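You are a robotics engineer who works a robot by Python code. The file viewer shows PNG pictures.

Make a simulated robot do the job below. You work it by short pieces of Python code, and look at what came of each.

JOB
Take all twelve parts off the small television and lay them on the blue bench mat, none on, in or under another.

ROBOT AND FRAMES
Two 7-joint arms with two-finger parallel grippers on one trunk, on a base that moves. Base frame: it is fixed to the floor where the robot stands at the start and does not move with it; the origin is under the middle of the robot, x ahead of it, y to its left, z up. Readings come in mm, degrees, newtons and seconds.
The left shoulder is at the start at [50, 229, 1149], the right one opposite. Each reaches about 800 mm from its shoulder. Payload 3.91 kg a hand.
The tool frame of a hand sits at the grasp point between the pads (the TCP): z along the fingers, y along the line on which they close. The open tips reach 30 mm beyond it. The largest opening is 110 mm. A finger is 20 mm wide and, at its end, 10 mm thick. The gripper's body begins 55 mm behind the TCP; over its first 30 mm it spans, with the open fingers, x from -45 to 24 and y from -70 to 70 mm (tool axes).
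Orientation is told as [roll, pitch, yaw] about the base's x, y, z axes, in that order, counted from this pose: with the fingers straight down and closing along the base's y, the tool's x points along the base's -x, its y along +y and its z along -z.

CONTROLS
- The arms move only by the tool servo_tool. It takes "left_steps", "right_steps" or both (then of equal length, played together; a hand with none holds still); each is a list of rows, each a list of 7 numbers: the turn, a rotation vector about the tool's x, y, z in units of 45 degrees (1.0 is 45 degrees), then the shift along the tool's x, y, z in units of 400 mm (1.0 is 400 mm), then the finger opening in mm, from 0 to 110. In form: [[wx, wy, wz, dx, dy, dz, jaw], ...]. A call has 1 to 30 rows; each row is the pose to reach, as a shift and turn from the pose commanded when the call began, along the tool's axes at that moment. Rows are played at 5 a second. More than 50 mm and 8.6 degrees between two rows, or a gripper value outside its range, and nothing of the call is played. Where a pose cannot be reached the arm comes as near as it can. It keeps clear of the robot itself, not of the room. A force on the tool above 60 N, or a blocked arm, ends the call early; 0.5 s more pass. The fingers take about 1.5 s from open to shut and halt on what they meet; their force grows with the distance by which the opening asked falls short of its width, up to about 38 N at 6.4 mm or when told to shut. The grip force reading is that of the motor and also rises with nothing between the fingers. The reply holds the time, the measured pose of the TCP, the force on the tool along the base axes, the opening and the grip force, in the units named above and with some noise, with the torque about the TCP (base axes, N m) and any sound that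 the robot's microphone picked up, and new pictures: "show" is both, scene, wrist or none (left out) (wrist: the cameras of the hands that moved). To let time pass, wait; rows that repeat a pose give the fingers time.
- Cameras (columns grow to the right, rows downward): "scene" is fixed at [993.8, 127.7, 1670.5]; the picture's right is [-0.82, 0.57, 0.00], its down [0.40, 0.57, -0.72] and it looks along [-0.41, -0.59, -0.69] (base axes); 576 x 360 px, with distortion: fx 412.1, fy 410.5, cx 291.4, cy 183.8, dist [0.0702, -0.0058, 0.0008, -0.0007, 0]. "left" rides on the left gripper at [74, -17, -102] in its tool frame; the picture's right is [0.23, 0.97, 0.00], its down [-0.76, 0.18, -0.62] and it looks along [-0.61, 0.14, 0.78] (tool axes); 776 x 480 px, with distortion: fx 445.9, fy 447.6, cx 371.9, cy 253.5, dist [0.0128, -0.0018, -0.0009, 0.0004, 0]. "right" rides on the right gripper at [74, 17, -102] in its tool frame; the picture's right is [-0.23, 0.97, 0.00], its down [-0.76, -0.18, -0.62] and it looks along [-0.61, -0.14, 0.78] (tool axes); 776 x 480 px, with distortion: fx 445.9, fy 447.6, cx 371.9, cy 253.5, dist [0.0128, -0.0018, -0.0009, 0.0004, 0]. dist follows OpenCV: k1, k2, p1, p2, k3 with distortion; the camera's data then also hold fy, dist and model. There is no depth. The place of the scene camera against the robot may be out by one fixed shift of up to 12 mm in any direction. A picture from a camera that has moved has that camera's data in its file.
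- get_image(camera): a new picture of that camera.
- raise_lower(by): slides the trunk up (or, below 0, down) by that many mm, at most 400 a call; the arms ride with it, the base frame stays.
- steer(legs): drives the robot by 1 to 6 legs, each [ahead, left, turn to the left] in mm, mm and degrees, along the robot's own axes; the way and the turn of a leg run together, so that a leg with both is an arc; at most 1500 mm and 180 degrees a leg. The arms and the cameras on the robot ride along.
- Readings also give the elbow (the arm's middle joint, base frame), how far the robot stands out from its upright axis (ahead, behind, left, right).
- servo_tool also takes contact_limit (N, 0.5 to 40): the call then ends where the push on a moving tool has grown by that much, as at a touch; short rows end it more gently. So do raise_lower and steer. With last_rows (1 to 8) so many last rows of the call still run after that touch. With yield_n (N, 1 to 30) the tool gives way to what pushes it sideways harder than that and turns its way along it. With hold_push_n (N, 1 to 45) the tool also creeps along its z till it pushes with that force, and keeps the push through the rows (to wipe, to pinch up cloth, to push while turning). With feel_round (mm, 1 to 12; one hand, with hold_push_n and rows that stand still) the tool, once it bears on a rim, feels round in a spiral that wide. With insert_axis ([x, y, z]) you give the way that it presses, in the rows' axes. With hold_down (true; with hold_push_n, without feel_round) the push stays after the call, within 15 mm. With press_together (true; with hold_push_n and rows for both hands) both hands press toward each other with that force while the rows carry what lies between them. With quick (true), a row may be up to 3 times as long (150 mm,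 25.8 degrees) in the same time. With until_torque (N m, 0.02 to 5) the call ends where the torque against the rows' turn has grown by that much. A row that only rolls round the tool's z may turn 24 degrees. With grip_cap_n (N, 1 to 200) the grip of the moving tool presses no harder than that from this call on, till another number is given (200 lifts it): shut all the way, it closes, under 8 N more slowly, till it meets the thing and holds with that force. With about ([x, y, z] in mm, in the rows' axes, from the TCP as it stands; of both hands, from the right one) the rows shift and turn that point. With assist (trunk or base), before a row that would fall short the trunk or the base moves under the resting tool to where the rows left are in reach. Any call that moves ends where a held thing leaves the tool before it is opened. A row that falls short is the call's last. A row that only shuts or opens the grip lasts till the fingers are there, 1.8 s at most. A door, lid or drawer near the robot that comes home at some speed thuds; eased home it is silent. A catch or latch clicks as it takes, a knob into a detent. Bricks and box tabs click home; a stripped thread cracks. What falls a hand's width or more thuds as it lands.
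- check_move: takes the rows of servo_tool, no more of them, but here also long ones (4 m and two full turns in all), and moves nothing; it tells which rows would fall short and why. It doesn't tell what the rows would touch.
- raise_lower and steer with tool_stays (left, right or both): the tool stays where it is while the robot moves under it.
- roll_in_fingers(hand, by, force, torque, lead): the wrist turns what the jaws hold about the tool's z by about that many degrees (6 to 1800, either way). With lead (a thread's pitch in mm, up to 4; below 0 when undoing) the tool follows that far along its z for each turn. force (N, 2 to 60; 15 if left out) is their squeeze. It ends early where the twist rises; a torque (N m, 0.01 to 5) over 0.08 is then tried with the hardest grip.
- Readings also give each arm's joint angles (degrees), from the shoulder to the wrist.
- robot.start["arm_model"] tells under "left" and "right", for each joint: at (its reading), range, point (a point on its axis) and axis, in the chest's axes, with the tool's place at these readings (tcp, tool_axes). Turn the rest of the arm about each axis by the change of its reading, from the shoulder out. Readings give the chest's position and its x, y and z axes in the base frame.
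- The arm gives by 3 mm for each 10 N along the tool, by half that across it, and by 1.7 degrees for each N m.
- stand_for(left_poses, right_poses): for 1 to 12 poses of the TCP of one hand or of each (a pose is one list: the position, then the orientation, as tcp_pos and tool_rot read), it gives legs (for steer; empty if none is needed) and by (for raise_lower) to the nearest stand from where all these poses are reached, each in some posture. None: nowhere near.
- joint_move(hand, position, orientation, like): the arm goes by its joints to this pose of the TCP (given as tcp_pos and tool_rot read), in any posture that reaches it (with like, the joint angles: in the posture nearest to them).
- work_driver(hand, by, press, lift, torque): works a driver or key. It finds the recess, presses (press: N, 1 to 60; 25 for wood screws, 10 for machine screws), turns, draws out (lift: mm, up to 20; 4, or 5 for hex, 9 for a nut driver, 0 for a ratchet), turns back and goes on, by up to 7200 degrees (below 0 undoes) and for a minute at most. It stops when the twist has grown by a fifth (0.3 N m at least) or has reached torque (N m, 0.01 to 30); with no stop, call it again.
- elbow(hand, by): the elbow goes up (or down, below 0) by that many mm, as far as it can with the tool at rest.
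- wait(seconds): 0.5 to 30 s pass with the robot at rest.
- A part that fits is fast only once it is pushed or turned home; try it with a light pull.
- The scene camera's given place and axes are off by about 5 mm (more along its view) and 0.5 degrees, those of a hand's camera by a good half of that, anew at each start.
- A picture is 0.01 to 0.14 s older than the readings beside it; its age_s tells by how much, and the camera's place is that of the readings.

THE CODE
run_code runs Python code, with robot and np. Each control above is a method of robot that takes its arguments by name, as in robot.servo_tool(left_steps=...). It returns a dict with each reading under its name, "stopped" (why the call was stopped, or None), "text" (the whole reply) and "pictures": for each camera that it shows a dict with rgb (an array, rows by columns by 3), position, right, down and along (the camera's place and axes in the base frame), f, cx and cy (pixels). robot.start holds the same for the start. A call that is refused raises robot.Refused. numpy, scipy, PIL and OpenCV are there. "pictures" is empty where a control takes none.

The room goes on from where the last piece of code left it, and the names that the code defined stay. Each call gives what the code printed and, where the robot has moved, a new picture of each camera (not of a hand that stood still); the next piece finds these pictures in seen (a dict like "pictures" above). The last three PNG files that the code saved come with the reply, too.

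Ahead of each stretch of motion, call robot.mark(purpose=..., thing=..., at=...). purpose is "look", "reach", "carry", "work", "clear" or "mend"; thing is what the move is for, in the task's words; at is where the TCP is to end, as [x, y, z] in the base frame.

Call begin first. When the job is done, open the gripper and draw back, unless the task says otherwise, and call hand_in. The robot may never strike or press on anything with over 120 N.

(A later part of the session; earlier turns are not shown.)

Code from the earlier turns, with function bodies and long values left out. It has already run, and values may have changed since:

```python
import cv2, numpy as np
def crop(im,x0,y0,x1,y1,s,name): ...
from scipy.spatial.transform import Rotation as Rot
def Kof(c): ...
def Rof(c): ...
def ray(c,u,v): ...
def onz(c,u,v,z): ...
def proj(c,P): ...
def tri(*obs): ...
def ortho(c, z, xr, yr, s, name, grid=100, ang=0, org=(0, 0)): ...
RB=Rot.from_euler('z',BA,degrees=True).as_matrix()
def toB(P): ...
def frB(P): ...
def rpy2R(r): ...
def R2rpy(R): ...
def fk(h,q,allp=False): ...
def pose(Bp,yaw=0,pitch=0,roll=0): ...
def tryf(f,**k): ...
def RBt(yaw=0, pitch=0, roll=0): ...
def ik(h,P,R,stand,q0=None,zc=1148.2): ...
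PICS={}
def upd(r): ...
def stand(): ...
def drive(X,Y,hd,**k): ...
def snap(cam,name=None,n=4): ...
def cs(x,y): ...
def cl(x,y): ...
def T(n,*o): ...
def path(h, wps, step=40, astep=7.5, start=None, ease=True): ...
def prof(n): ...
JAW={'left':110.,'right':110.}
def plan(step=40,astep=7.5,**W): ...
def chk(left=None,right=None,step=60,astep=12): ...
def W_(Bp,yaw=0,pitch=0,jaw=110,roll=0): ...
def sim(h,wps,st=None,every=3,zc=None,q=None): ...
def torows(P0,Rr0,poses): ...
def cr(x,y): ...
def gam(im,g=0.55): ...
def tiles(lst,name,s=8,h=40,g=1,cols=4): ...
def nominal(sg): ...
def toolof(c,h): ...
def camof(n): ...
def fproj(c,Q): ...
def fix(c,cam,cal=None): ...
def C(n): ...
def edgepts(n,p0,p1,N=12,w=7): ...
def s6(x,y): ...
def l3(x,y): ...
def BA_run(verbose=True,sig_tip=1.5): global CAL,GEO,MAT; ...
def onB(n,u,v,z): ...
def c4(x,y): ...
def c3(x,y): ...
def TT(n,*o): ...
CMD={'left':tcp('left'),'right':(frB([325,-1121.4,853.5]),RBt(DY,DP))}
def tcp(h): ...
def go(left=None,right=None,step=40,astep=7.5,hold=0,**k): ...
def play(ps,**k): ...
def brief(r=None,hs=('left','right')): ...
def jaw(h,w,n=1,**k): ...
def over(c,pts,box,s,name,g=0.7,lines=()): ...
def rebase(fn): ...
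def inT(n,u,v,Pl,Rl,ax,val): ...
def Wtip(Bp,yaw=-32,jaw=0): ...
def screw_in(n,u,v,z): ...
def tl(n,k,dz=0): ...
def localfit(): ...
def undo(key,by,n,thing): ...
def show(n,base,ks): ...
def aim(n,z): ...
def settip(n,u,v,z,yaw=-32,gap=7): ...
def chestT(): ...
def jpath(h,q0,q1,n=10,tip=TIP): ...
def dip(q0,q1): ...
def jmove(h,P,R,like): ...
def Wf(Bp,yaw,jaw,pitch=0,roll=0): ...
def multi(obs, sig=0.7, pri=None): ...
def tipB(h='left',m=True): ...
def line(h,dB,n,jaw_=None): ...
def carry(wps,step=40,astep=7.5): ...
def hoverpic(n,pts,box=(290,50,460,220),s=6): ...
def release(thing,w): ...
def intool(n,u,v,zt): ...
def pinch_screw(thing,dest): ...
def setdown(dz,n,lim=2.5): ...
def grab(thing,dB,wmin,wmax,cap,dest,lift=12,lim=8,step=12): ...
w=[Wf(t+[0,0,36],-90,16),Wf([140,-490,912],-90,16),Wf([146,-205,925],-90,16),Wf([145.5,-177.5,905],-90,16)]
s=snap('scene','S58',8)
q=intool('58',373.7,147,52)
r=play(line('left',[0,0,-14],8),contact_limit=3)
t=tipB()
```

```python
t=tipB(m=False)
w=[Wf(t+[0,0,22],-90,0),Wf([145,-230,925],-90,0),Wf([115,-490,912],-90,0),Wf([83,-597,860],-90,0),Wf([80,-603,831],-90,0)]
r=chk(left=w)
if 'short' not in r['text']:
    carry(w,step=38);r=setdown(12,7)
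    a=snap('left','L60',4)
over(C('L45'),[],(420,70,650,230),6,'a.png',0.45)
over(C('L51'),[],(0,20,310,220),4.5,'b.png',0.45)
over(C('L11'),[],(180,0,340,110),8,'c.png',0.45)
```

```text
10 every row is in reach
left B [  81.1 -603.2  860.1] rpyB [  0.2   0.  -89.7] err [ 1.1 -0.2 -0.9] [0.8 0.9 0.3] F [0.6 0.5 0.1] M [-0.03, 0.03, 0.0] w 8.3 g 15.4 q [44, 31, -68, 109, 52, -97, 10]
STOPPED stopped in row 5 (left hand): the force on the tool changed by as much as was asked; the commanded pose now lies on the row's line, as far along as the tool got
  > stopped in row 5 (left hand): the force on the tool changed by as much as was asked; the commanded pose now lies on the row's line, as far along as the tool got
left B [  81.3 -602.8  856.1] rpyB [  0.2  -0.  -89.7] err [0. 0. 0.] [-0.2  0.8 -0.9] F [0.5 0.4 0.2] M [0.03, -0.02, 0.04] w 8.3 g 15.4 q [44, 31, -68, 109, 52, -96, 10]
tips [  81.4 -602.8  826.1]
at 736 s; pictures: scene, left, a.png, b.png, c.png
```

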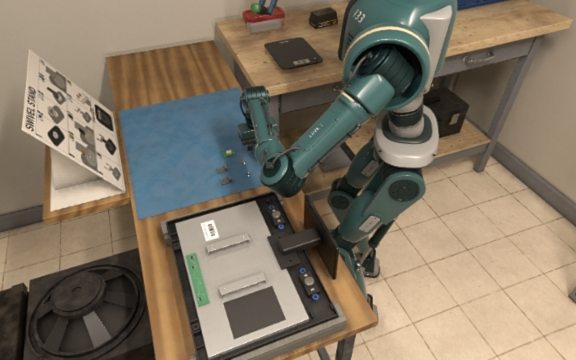

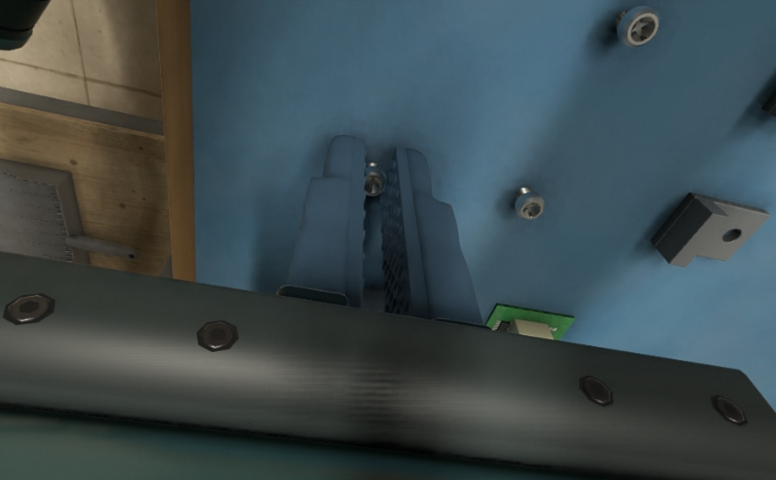

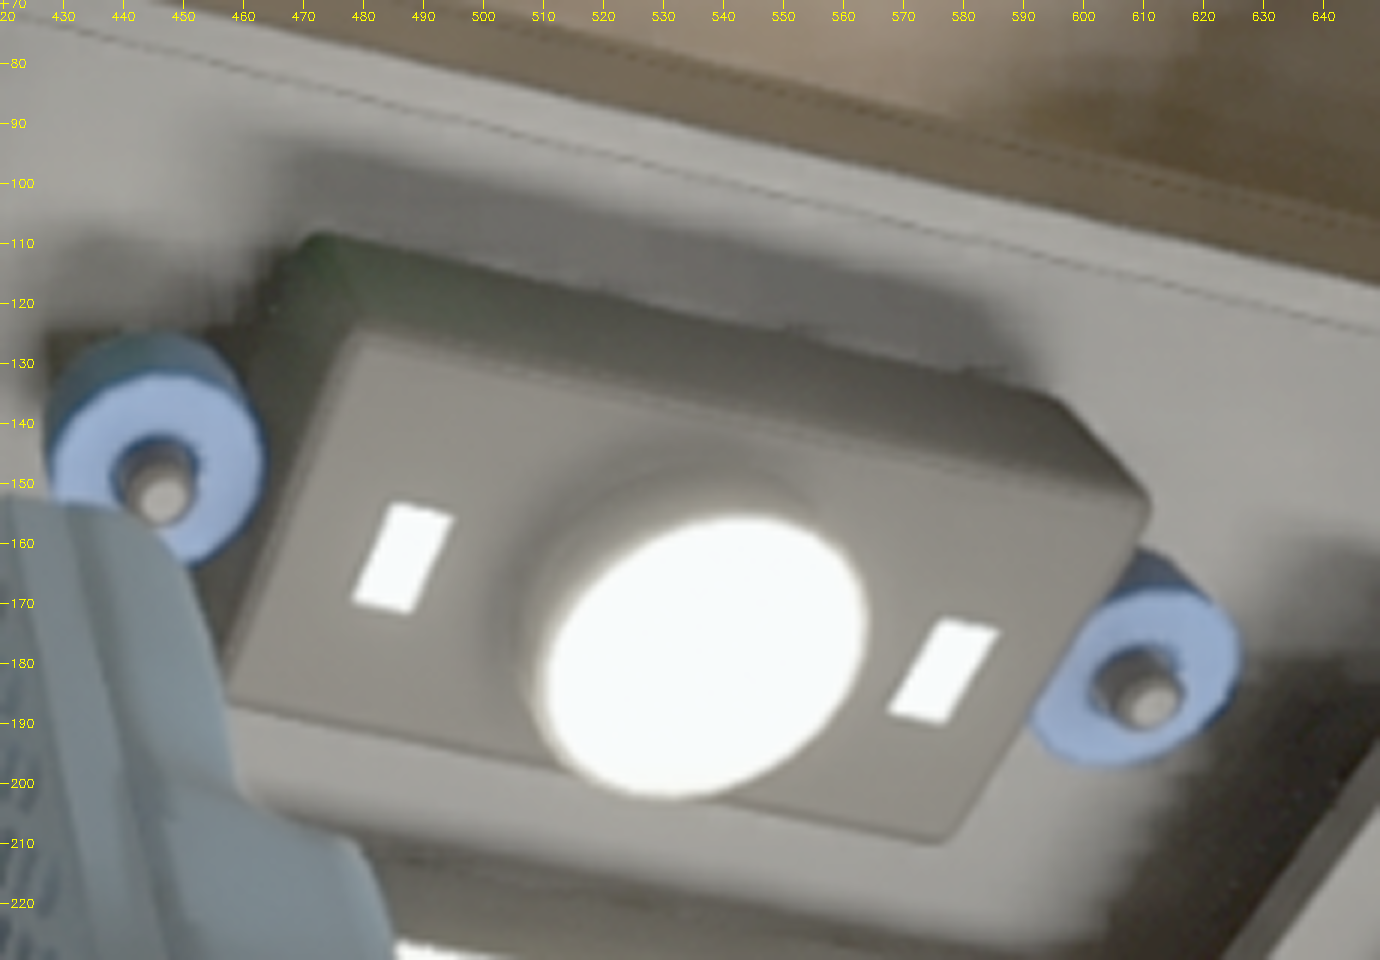

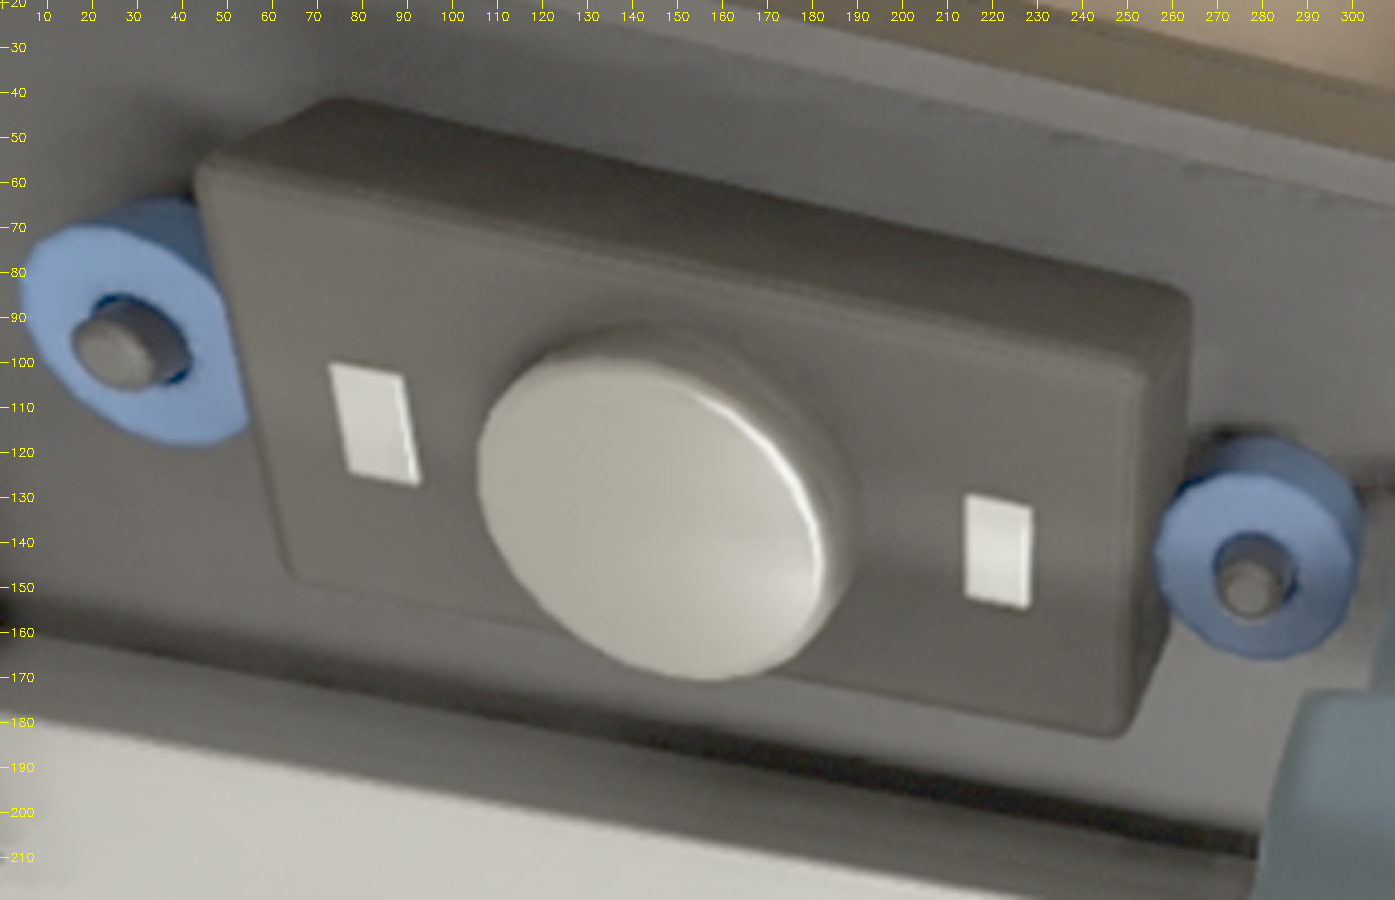

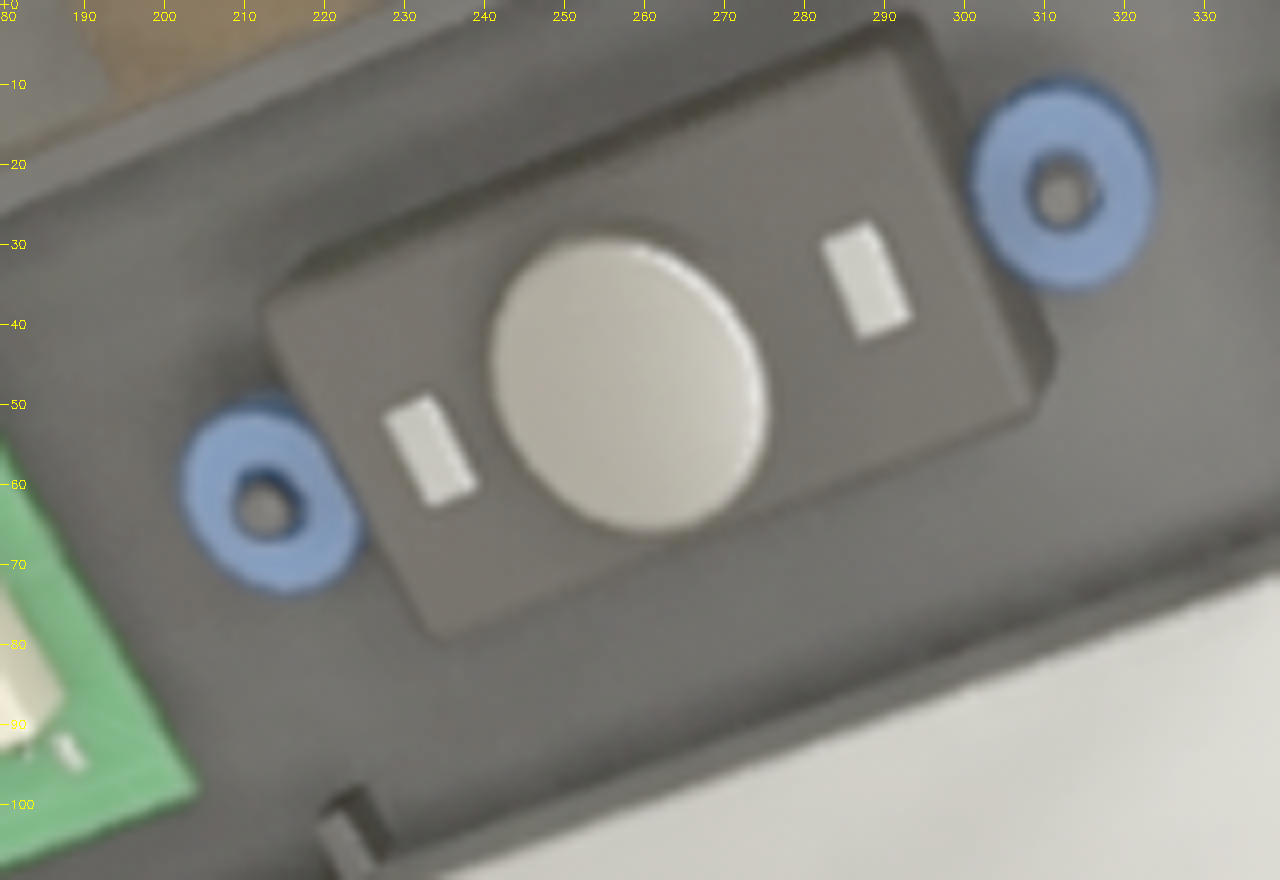

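```python
over(C('L58'),[],(230,0,420,120),6,'a.png',0.45)
over(C('L25'),[],(560,190,740,320),6,'b.png',0.45)
for z in(860,865,870,875): print(z,'wall inner L45',onB('L45',535,98,z),'outer',onB('L45',535,89.5,z),'L25',onB('L25',707.5,214,z),'L45 corner',onB('L45',324,42,z))
print('body',[onB('L45',u,v,876.5) for u,v in[(478,123),(611,153),(577,210.5),(457,186.5)]])
print('bodyL',[onB('L51',u,v,876.5) for u,v in[(43,57),(254,100),(249,184),(63,148)]])
P,R=toolof(PICS['L45'],'left');q=inT('L45',540,136.5,P,R,2,P[2]-876.5);print(q,P[2]-inT('L45',535,122,P,R,0,q[0])[2])
```

```text
860 wall inner L45 [ 106.2 -324.5  860. ] outer [ 103.2 -325.9  860. ] L25 [  96.5 -406.   860. ] L45 corner [ 104.3 -407.5  860. ]
865 wall inner L45 [ 104.9 -326.7  865. ] outer [ 102.  -328.1  865. ] L25 [ 102.  -405.5  865. ] L45 corner [ 103.  -407.2  865. ]
870 wall inner L45 [ 103.5 -328.9  870. ] outer [ 100.7 -330.2  870. ] L25 [ 107.6 -405.   870. ] L45 corner [ 101.7 -407.   870. ]
875 wall inner L45 [ 102.2 -331.   875. ] outer [  99.5 -332.4  875. ] L25 [ 113.1 -404.5  875. ] L45 corner [ 100.4 -406.8  875. ]
body [array([ 114.7, -347.9,  876.5]), array([ 114.9, -294.3,  876.5]), array([ 141.3, -293.8,  876.5]), array([ 141.3, -346.4,  876.5])]
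bodyL [array([ 115.5, -137.7,  876.5]), array([114.4, -83.3, 876.5]), array([141.5, -83.3, 876.5]), array([ 141.6, -137.8,  876.5])]
[13.6 60.4 55.7] 861.5676699938572
at 736 s; pictures: a.png, b.png
```

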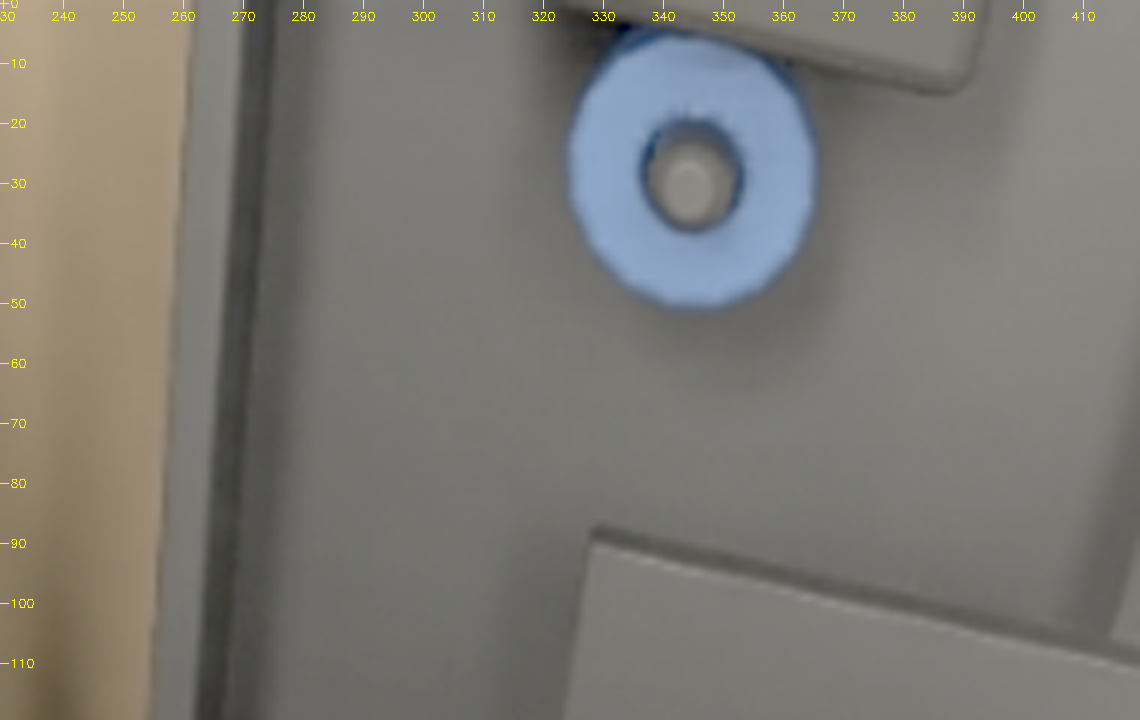

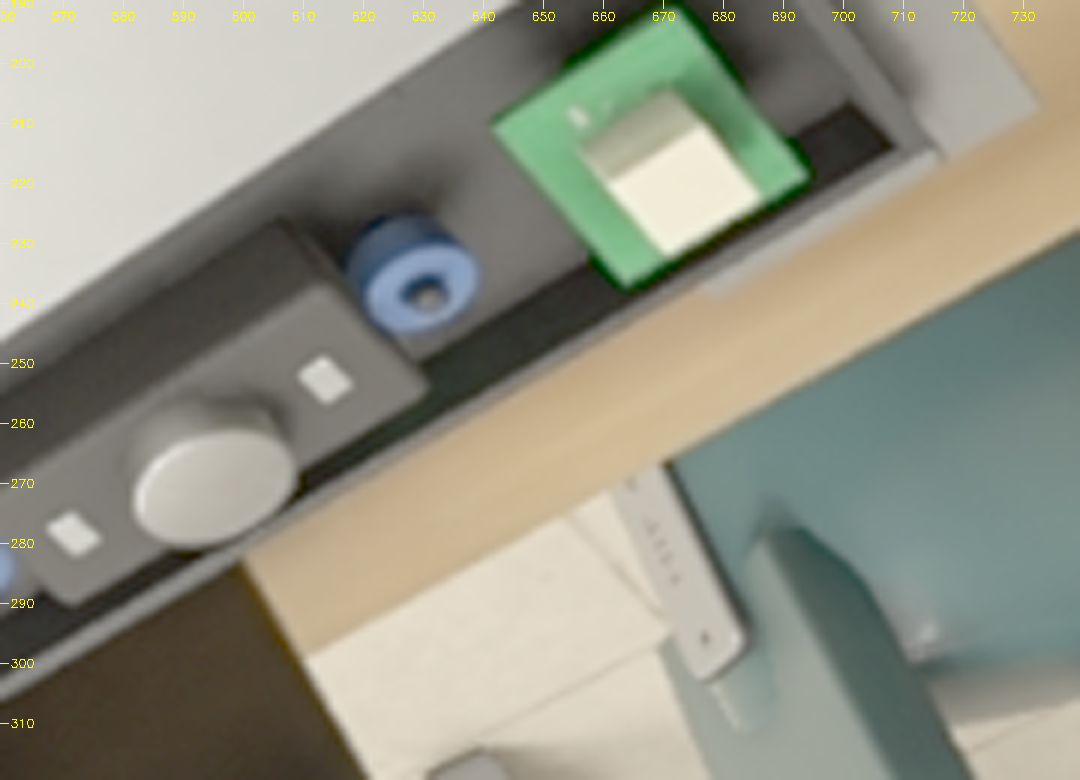

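```python
tiles([(PICS['L1'],343,17),(PICS['L1'],553,125),(PICS['L1'],329,76),(PICS['L1'],615,213),(PICS['L18'],494,88),(PICS['L18'],544,162),(PICS['L17'],466,118),(PICS['L17'],505,198),(PICS['L55'],163,177),(PICS['L54'],181,148),(PICS['L14'],625,184),(PICS['L20'],594,60)],'a.png',8,20,0.5,4)
o,D=multi(dict(botL=[('L1',553,124),s6(1100,597),('L18',494,88),('L17',466,118)],topL=[('L1',615,213),s6(1122,408),('L18',544,164),('L17',504,200)],topR=[('L1',329,77),s6(936,92)],
 neck=[('L1',)+cl(795,750)[1:],('L15',347.5,79),('L11',467,24)]))
```

```text
botL [  55.  -125.7  811.7] [0.6 1.  2. ]
topL [  55.3 -129.5  939.6] [0.5 0.8 1.1]
topR [  56.4 -302.1  940.5] [0.7 0.6 1.8]
neck [ 154.5 -198.5  897. ] [0.7 0.5 1.6]
cost 16.4 {'L1': array([-0.7,  0.2,  0. ]), 'L11': array([-0.1, -0.1, -0. ]), 'L15': array([ 0. ,  0.1, -0. ]), 'L17': array([ 2.7,  0.6, -0.1]), 'L18': array([-0.3, -0.5,  0.2]), 'S': array([ 0.1, -0.2,  0. ])}
at 736 s; pictures: a.png
```

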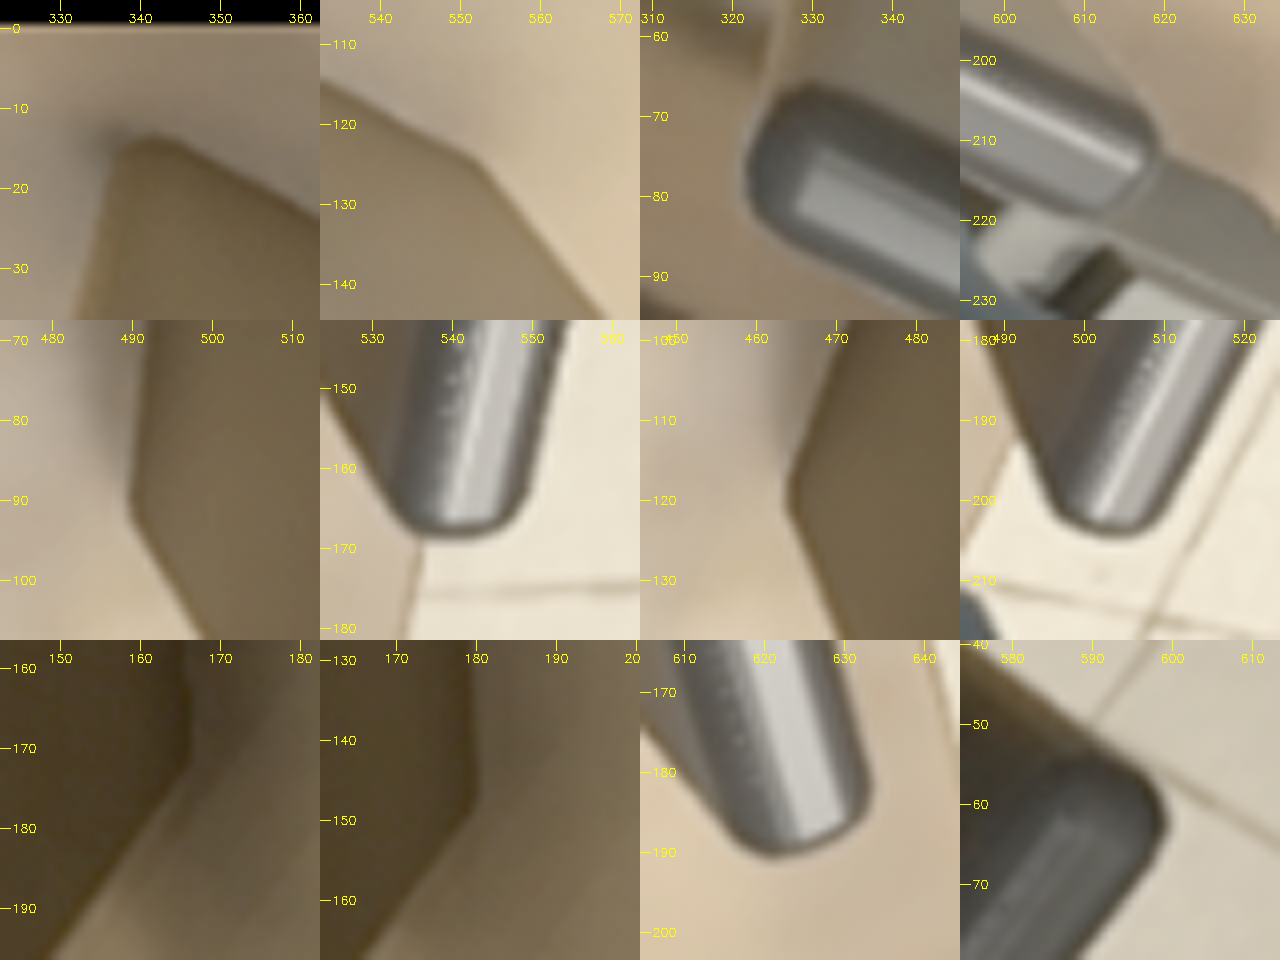

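```python
def onplane(n,u,v,ax,val):
    o,d=ray(C(n),u,v);o=toB(o);d=d@RB;return o+d*(val-o[ax])/d[ax]
for n,u,v in[('L18',489.5,90),('L17',463.8,120)]: print(n,onplane(n,u,v,1,-126),onplane(n,u,v,0,61))
for n,u,v in[('L55',166,172.5),('L54',180.5,148.5)]: print(n,onplane(n,u,v,1,-304),onplane(n,u,v,0,61))
print(onplane('L1',552.5,125,0,51),onplane('L1',552.5,125,1,-126),onplane('L1',343,13,0,51))
ZB=821.
TH=np.degrees(np.arctan2(871.3-ZB,174.7-60));print('tilt',TH)
SG=np.array([92,-215,878.]);Rg_s=RBt(-180)
def stand_pose(Ac,th,yaw=90,dz=0):
    # Ac: where the middle of the foot's lower edge goes; the stand is turned by yaw and nods by th
    M=Rot.from_euler('z',yaw,degrees=True).as_matrix()@Rot.from_euler('y',th,degrees=True).as_matrix()
    tip=np.array(Ac,float)+[0,0,dz]+M@(SG-[60,-215,ZB]);R=RB@M@RB.T@Rg_s
    return (frB(tip)-R[:,2]*30,R,0)
AC=[135,-945,822.5]
t=tipB(m=False)
w1=[Wf(t+[0,0,36],-93,20),Wf([130,-480,925],-125,45),Wf([125,-260,945],-172,58),Wf([94,-215,925],-180,58)]
w2=[Wf(SG,-180,58),Wf(SG+[0,0,75],-180,0),stand_pose([120,-480,900],5,25),stand_pose([135,-820,885],18,80),stand_pose(AC,TH,90,30),stand_pose(AC,TH,90,0)]
print(toB(w2[-1][0]));chk(left=w1+w2);q=sim('left',w1+w2,every=5)
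```

```text
L18 [  58.5 -126.   813.1] [  61.  -129.7  823.3]
L17 [  61.6 -126.   820.1] [  61.  -125.3  818.3]
L55 [  59.1 -304.   820.8] [  61.  -300.8  825.7]
L54 [  58.6 -304.   819.3] [  61.  -300.1  826.2]
[  51.  -131.5  826.7] [  52.9 -126.   816.9] [  51.  -303.2  826. ]
tilt 23.679147745604045
[ 135.  -880.8  889.3]
24 every row is in reach
5 [ 127.4 -485.8  951.7] [ 49  58 -60 126  70 -97 -30] 0.0 [ 127. -187. 1110.]
10 [ 126.2 -313.1  970.2] [ 44 102 -63 137  82 -72 -90] 0.0 [  13.  -52. 1258.]
15 [  92.  -215.   940.7] [  42  120  -81  137   80  -50 -126] 0.0 [ -59.  -42. 1325.]
20 [ 130.8 -366.2  983.5] [ 48  89 -58 134  85 -83 -88] 0.0 [  56.  -76. 1211.]
25 [ 152.2 -561.1  975.4] [ 58  48 -61 113  78 -94 -47] 0.0 [ 150. -242. 1109.]
30 [ 145.1 -758.5  957.9] [ 61  17 -63  85  63 -86 -11] 0.0 [ 137. -407. 1080.]
34 [ 135.  -880.8  889.3] [ 61  -5 -66  51  54 -67  -9] 0.0 [  77. -510. 1076.]
at 736 s; pictures: scene
```

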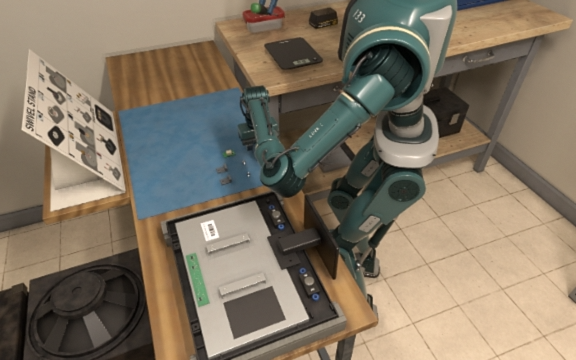

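```python
release('stand screw',17)
robot.mark(purpose='reach',thing='stand',at=Wf(SG,-180,0)[0].tolist())
carry(w1[:-1]+[Wf([93,-215,915],-180,58)],step=38,astep=8)
hoverpic('61',[[154.5,-198.5,897],[154.5,-231.5,897],[93,-198.5,897],[93,-231.5,897]],(220,0,540,300),3.5)
s=snap('scene','S61',8);crop(s['rgb'],230,170,370,300,7,'b.png')
```

```text
left B [  81.4 -602.9  856. ] rpyB [  0.2   0.  -89.7] err [ 0.  -0.1 -0. ] [-0.2  0.7 -0.9] F [0.1 0.2 0.8] M [-0.0, 0.01, 0.01] w 17.3 g 0.0 q [44, 31, -68, 109, 52, -96, 10]
left B [  91.4 -213.7  944.8] rpyB [  0.3  -0.  179.8] err [-1.6  1.3 -0.2] [ 0.5  0.6 -0.4] F [ 0.9 -0.8  0.7] M [-0.01, -0.02, 0.03] w 58.1 g 0.1 q [39, 121, -79, 137, 82, -49, -127]
elbow [ -53.4  -43.5 1334.6]
at 740 s; pictures: scene, left, a.png, b.png
```

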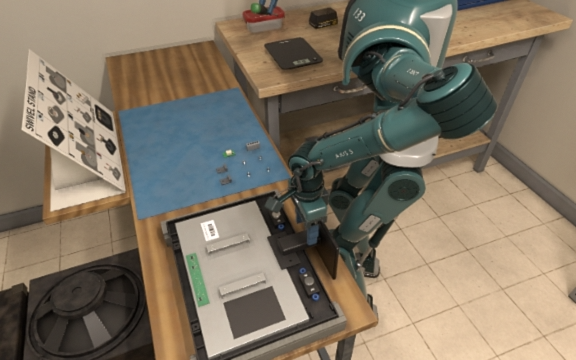

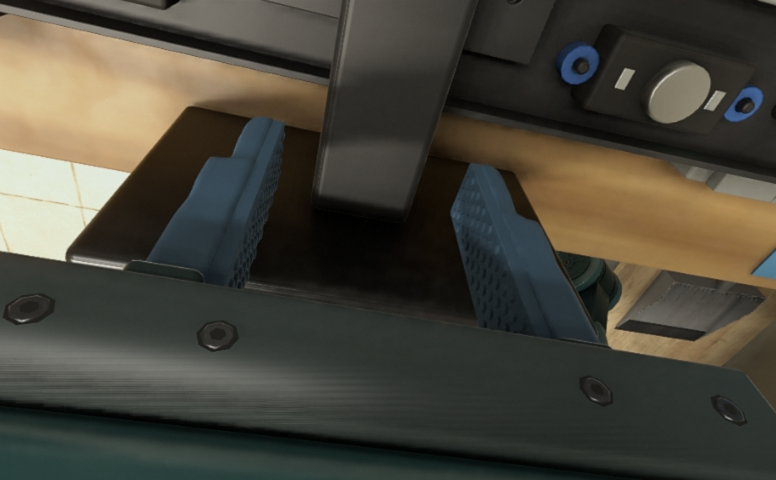

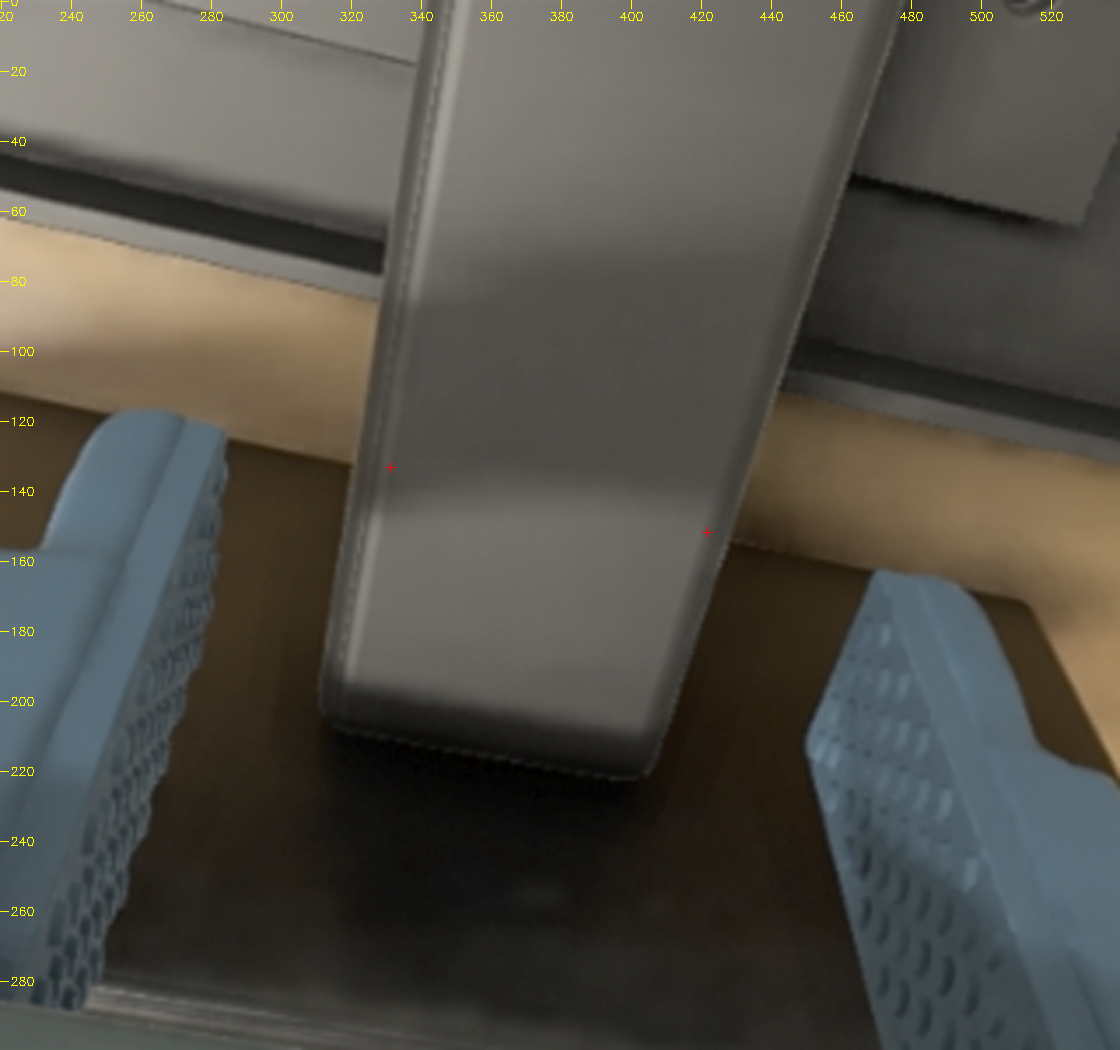

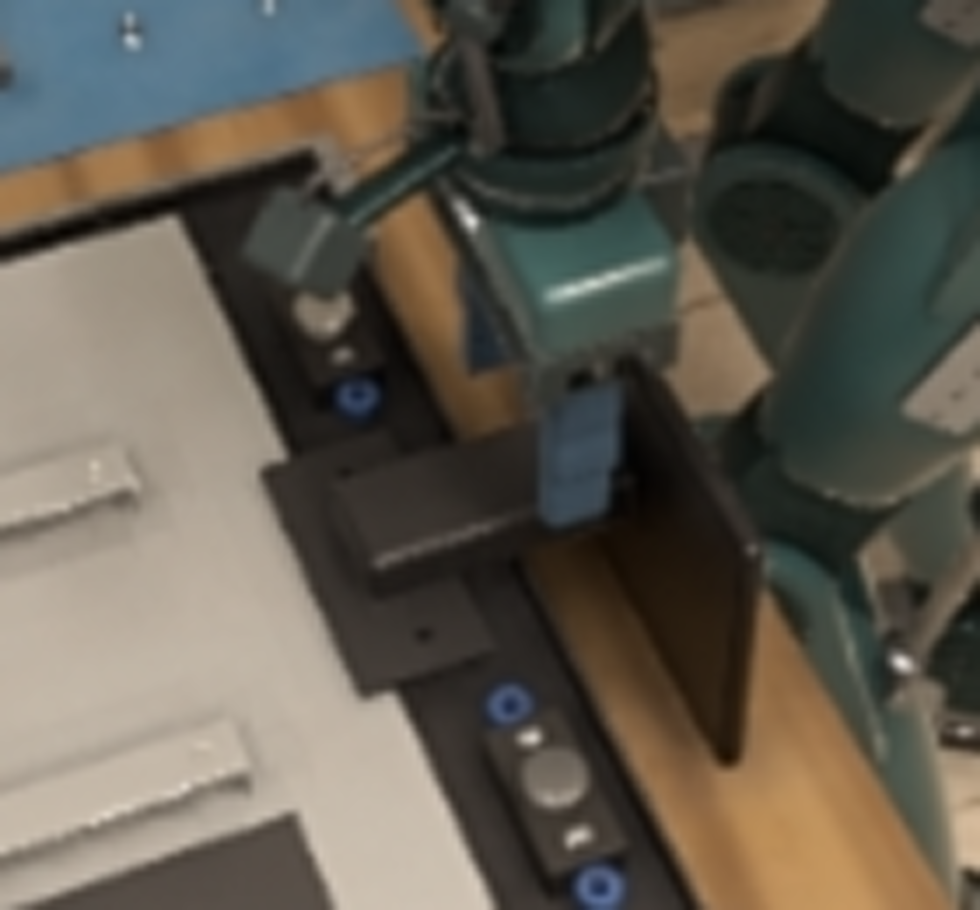

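```python
JAW['left']=54
r=grab('stand',[0,-1,-38],33,43,200,[130,-880],lift=18,lim=15,step=16)
a=snap('left','L62',4);s=snap('scene','S62',8);crop(s['rgb'],230,170,370,300,7,'b.png')
```

```text
left B [  91.7 -215.2  906.6] rpyB [  0.1  -0.1 179.8] err [-1.3  0.8 -0.4] [ 1.  -0.2  0.3] F [-0.3 -0.7  0. ] M [0.02, 0.0, 0.03] w 54.8 g 0.1 q [37, 114, -83, 134, 73, -46, -121]
left B [  91.8 -215.   906.6] rpyB [  0.1  -0.1 179.9] err [-1.2  1.  -0.4] [0.9 0.  0.3] F [-0.1  1.6  0.4] M [0.03, -0.03, 0.0] w 39.9 g 37.7 q [37, 114, -83, 134, 73, -46, -121]
left B [  93.3 -214.9  924.9] rpyB [  0.1   0.1 179.8] err [ 0.3  1.1 -0.1] [2.1 0.4 1.5] F [-0.1  0.9 -1.8] M [0.02, -0.01, 0.02] w 39.9 g 37.5 q [39, 118, -81, 135, 77, -48, -124]
at 744 s; pictures: scene, left, b.png
```

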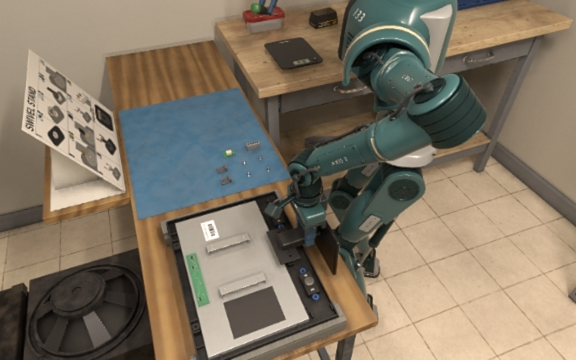

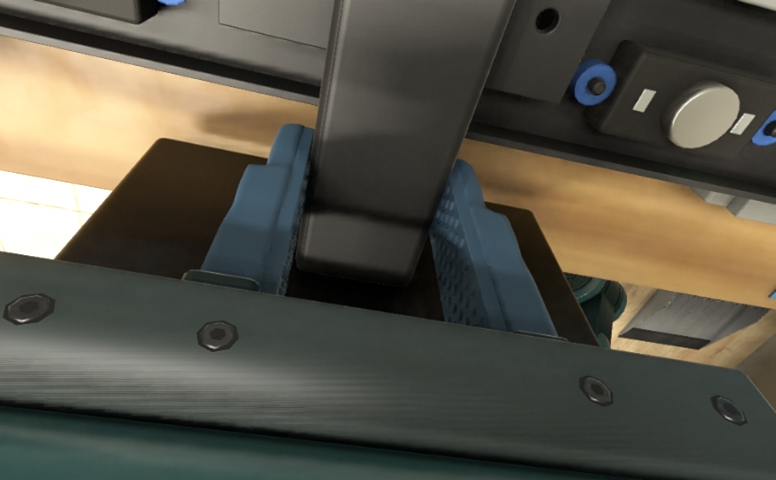

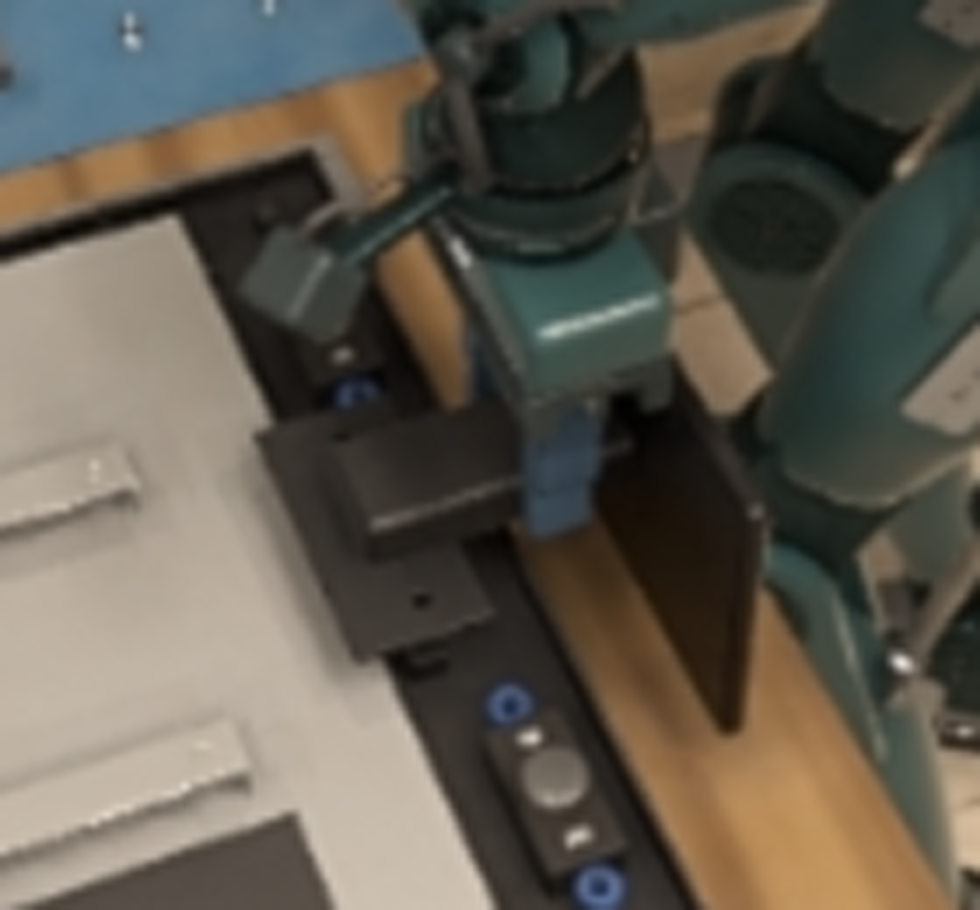

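```python
SG=np.array([92,-215,876.8]);AC=[130,-945,822.5]
w=[Wf(SG+[2,-10,80],-180,0),stand_pose([105,-480,902],5,25),stand_pose([130,-820,885],19,82),stand_pose(AC,TH,90,34),stand_pose(AC,TH,90,14)]
r=chk(left=w)
if 'short' not in r['text']:
    robot.mark(purpose='carry',thing='stand',at=stand_pose(AC,TH)[0].tolist())
    carry(w,step=34,astep=6);r=setdown(22,11,3)
    a=snap('left','L63',4);s=snap('scene','S63',8);crop(s['rgb'],160,70,290,190,8,'b.png')
```

```text
14 every row is in reach
left B [ 128.5 -881.4  902.2] rpyB [ -0.3 -23.5 -89.8] err [-1.5 -0.2 -0.1] [-2.8 -0.2  0.1] F [ 0.1  0.8 -2.3] M [0.05, 0.05, -0.01] w 39.9 g 38.2 q [58, -7, -60, 53, 49, -71, -9]
STOPPED stopped in row 9 (left hand): the force on the tool changed by as much as was asked; the commanded pose now lies on the row's line, as far along as the tool got
  > stopped in row 9 (left hand): the force on the tool changed by as much as was asked; the commanded pose now lies on the row's line, as far along as the tool got
left B [ 128.2 -882.3  889.3] rpyB [  0.  -23.7 -90. ] err [0. 0. 0.] [ 0.7 -0.2 -1. ] F [-0.1 -0.2 -1.4] M [-0.02, -0.08, -0.01] w 39.9 g 37.5 q [58, -7, -60, 51, 48, -69, -10]
tips [ 128.2 -894.3  861.9]
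at 752 s; pictures: scene, left, b.png
```

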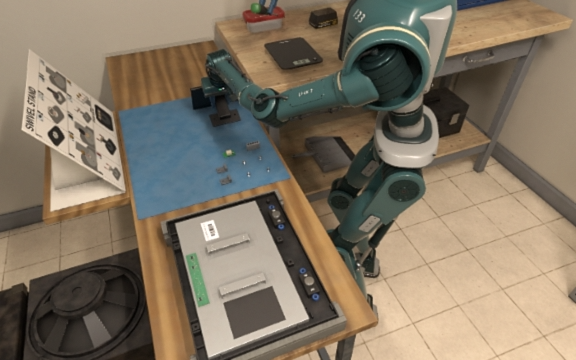

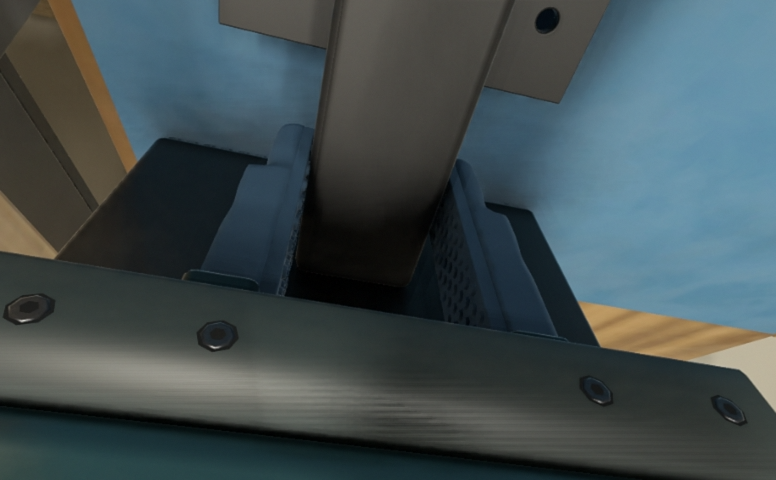

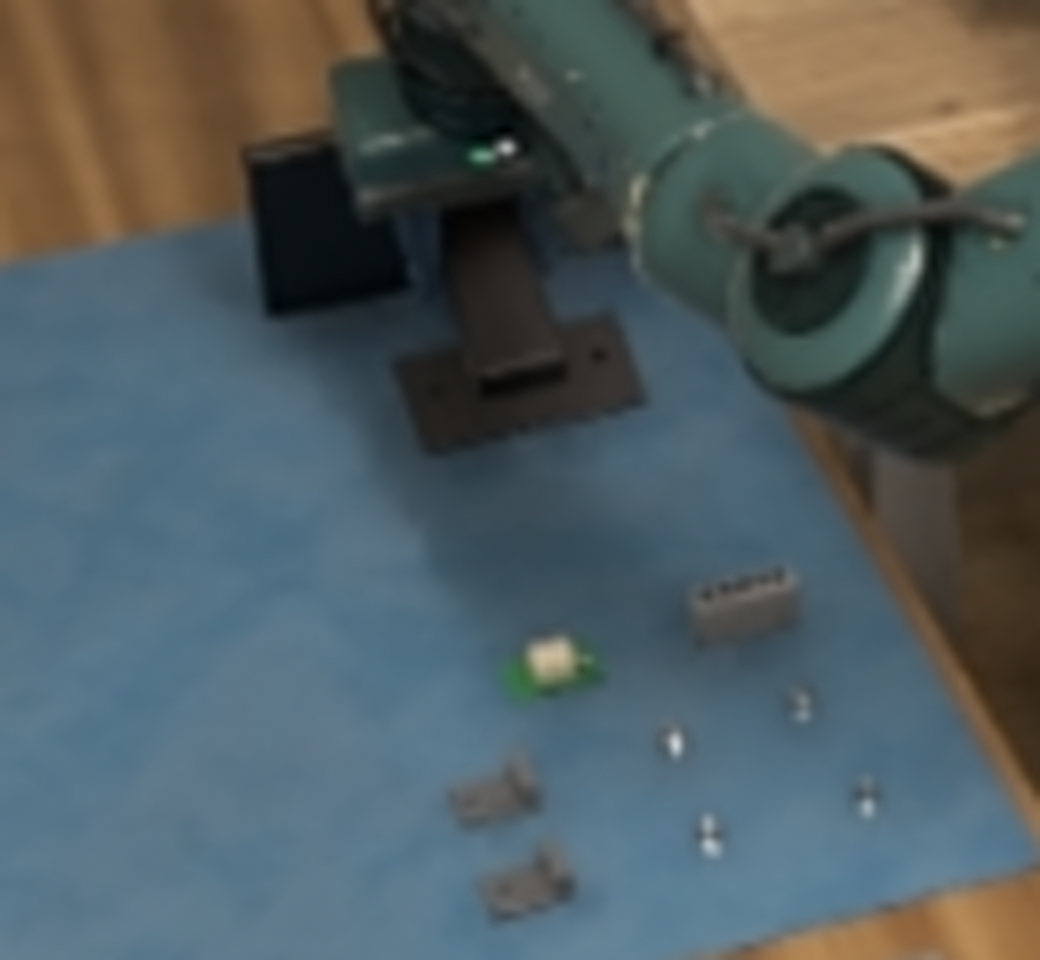

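```python
release('stand',54)
P,R=CMD['left']
w=[(P-R[:,2]*55,R,54),Wf([128,-640,925],-90,40,-8),Wf([128.3,-345,918],-90,36),Wf([128.3,-320.6,900],-90,36)]
r=chk(left=w)
if 'short' not in r['text']:
    robot.mark(purpose='reach',thing='speaker',at=Wf([128.3,-320.6,869.5],-90,0)[0].tolist())
    carry(w,step=38)
    SPK=lambda y:[[x,y+dy,876.5] for x in(115,141.4) for dy in(-27,27)]+[[128.3,y,882.3]]
    hoverpic('64',SPK(-320.6),(250,0,500,280),4)
s=snap('scene','S64',8);crop(s['rgb'],160,70,290,190,8,'b.png')
```

```text
left B [ 127.  -881.3  888.3] rpyB [ -0.  -23.7 -90.1] err [-1.3  0.9 -1.1] [-0.7  1.1 -0.8] F [-0.1  0.1  0.3] M [-0.01, -0.01, 0.02] w 54.4 g 0.0 q [58, -7, -60, 52, 48, -69, -10]
12 every row is in reach
left B [ 131.  -319.3  928.2] rpyB [ -0.4  -0.  -90.1] err [ 2.7  1.3 -1.8] [ 2.6  2.  -0.7] F [ 0.  -0.1  0.3] M [-0.01, 0.02, 0.01] w 36.9 g 0.0 q [19, 98, -46, 133, 77, -65, -16]
elbow [  38.1  -63.9 1248.8]
at 757 s; pictures: scene, left, a.png, b.png
```

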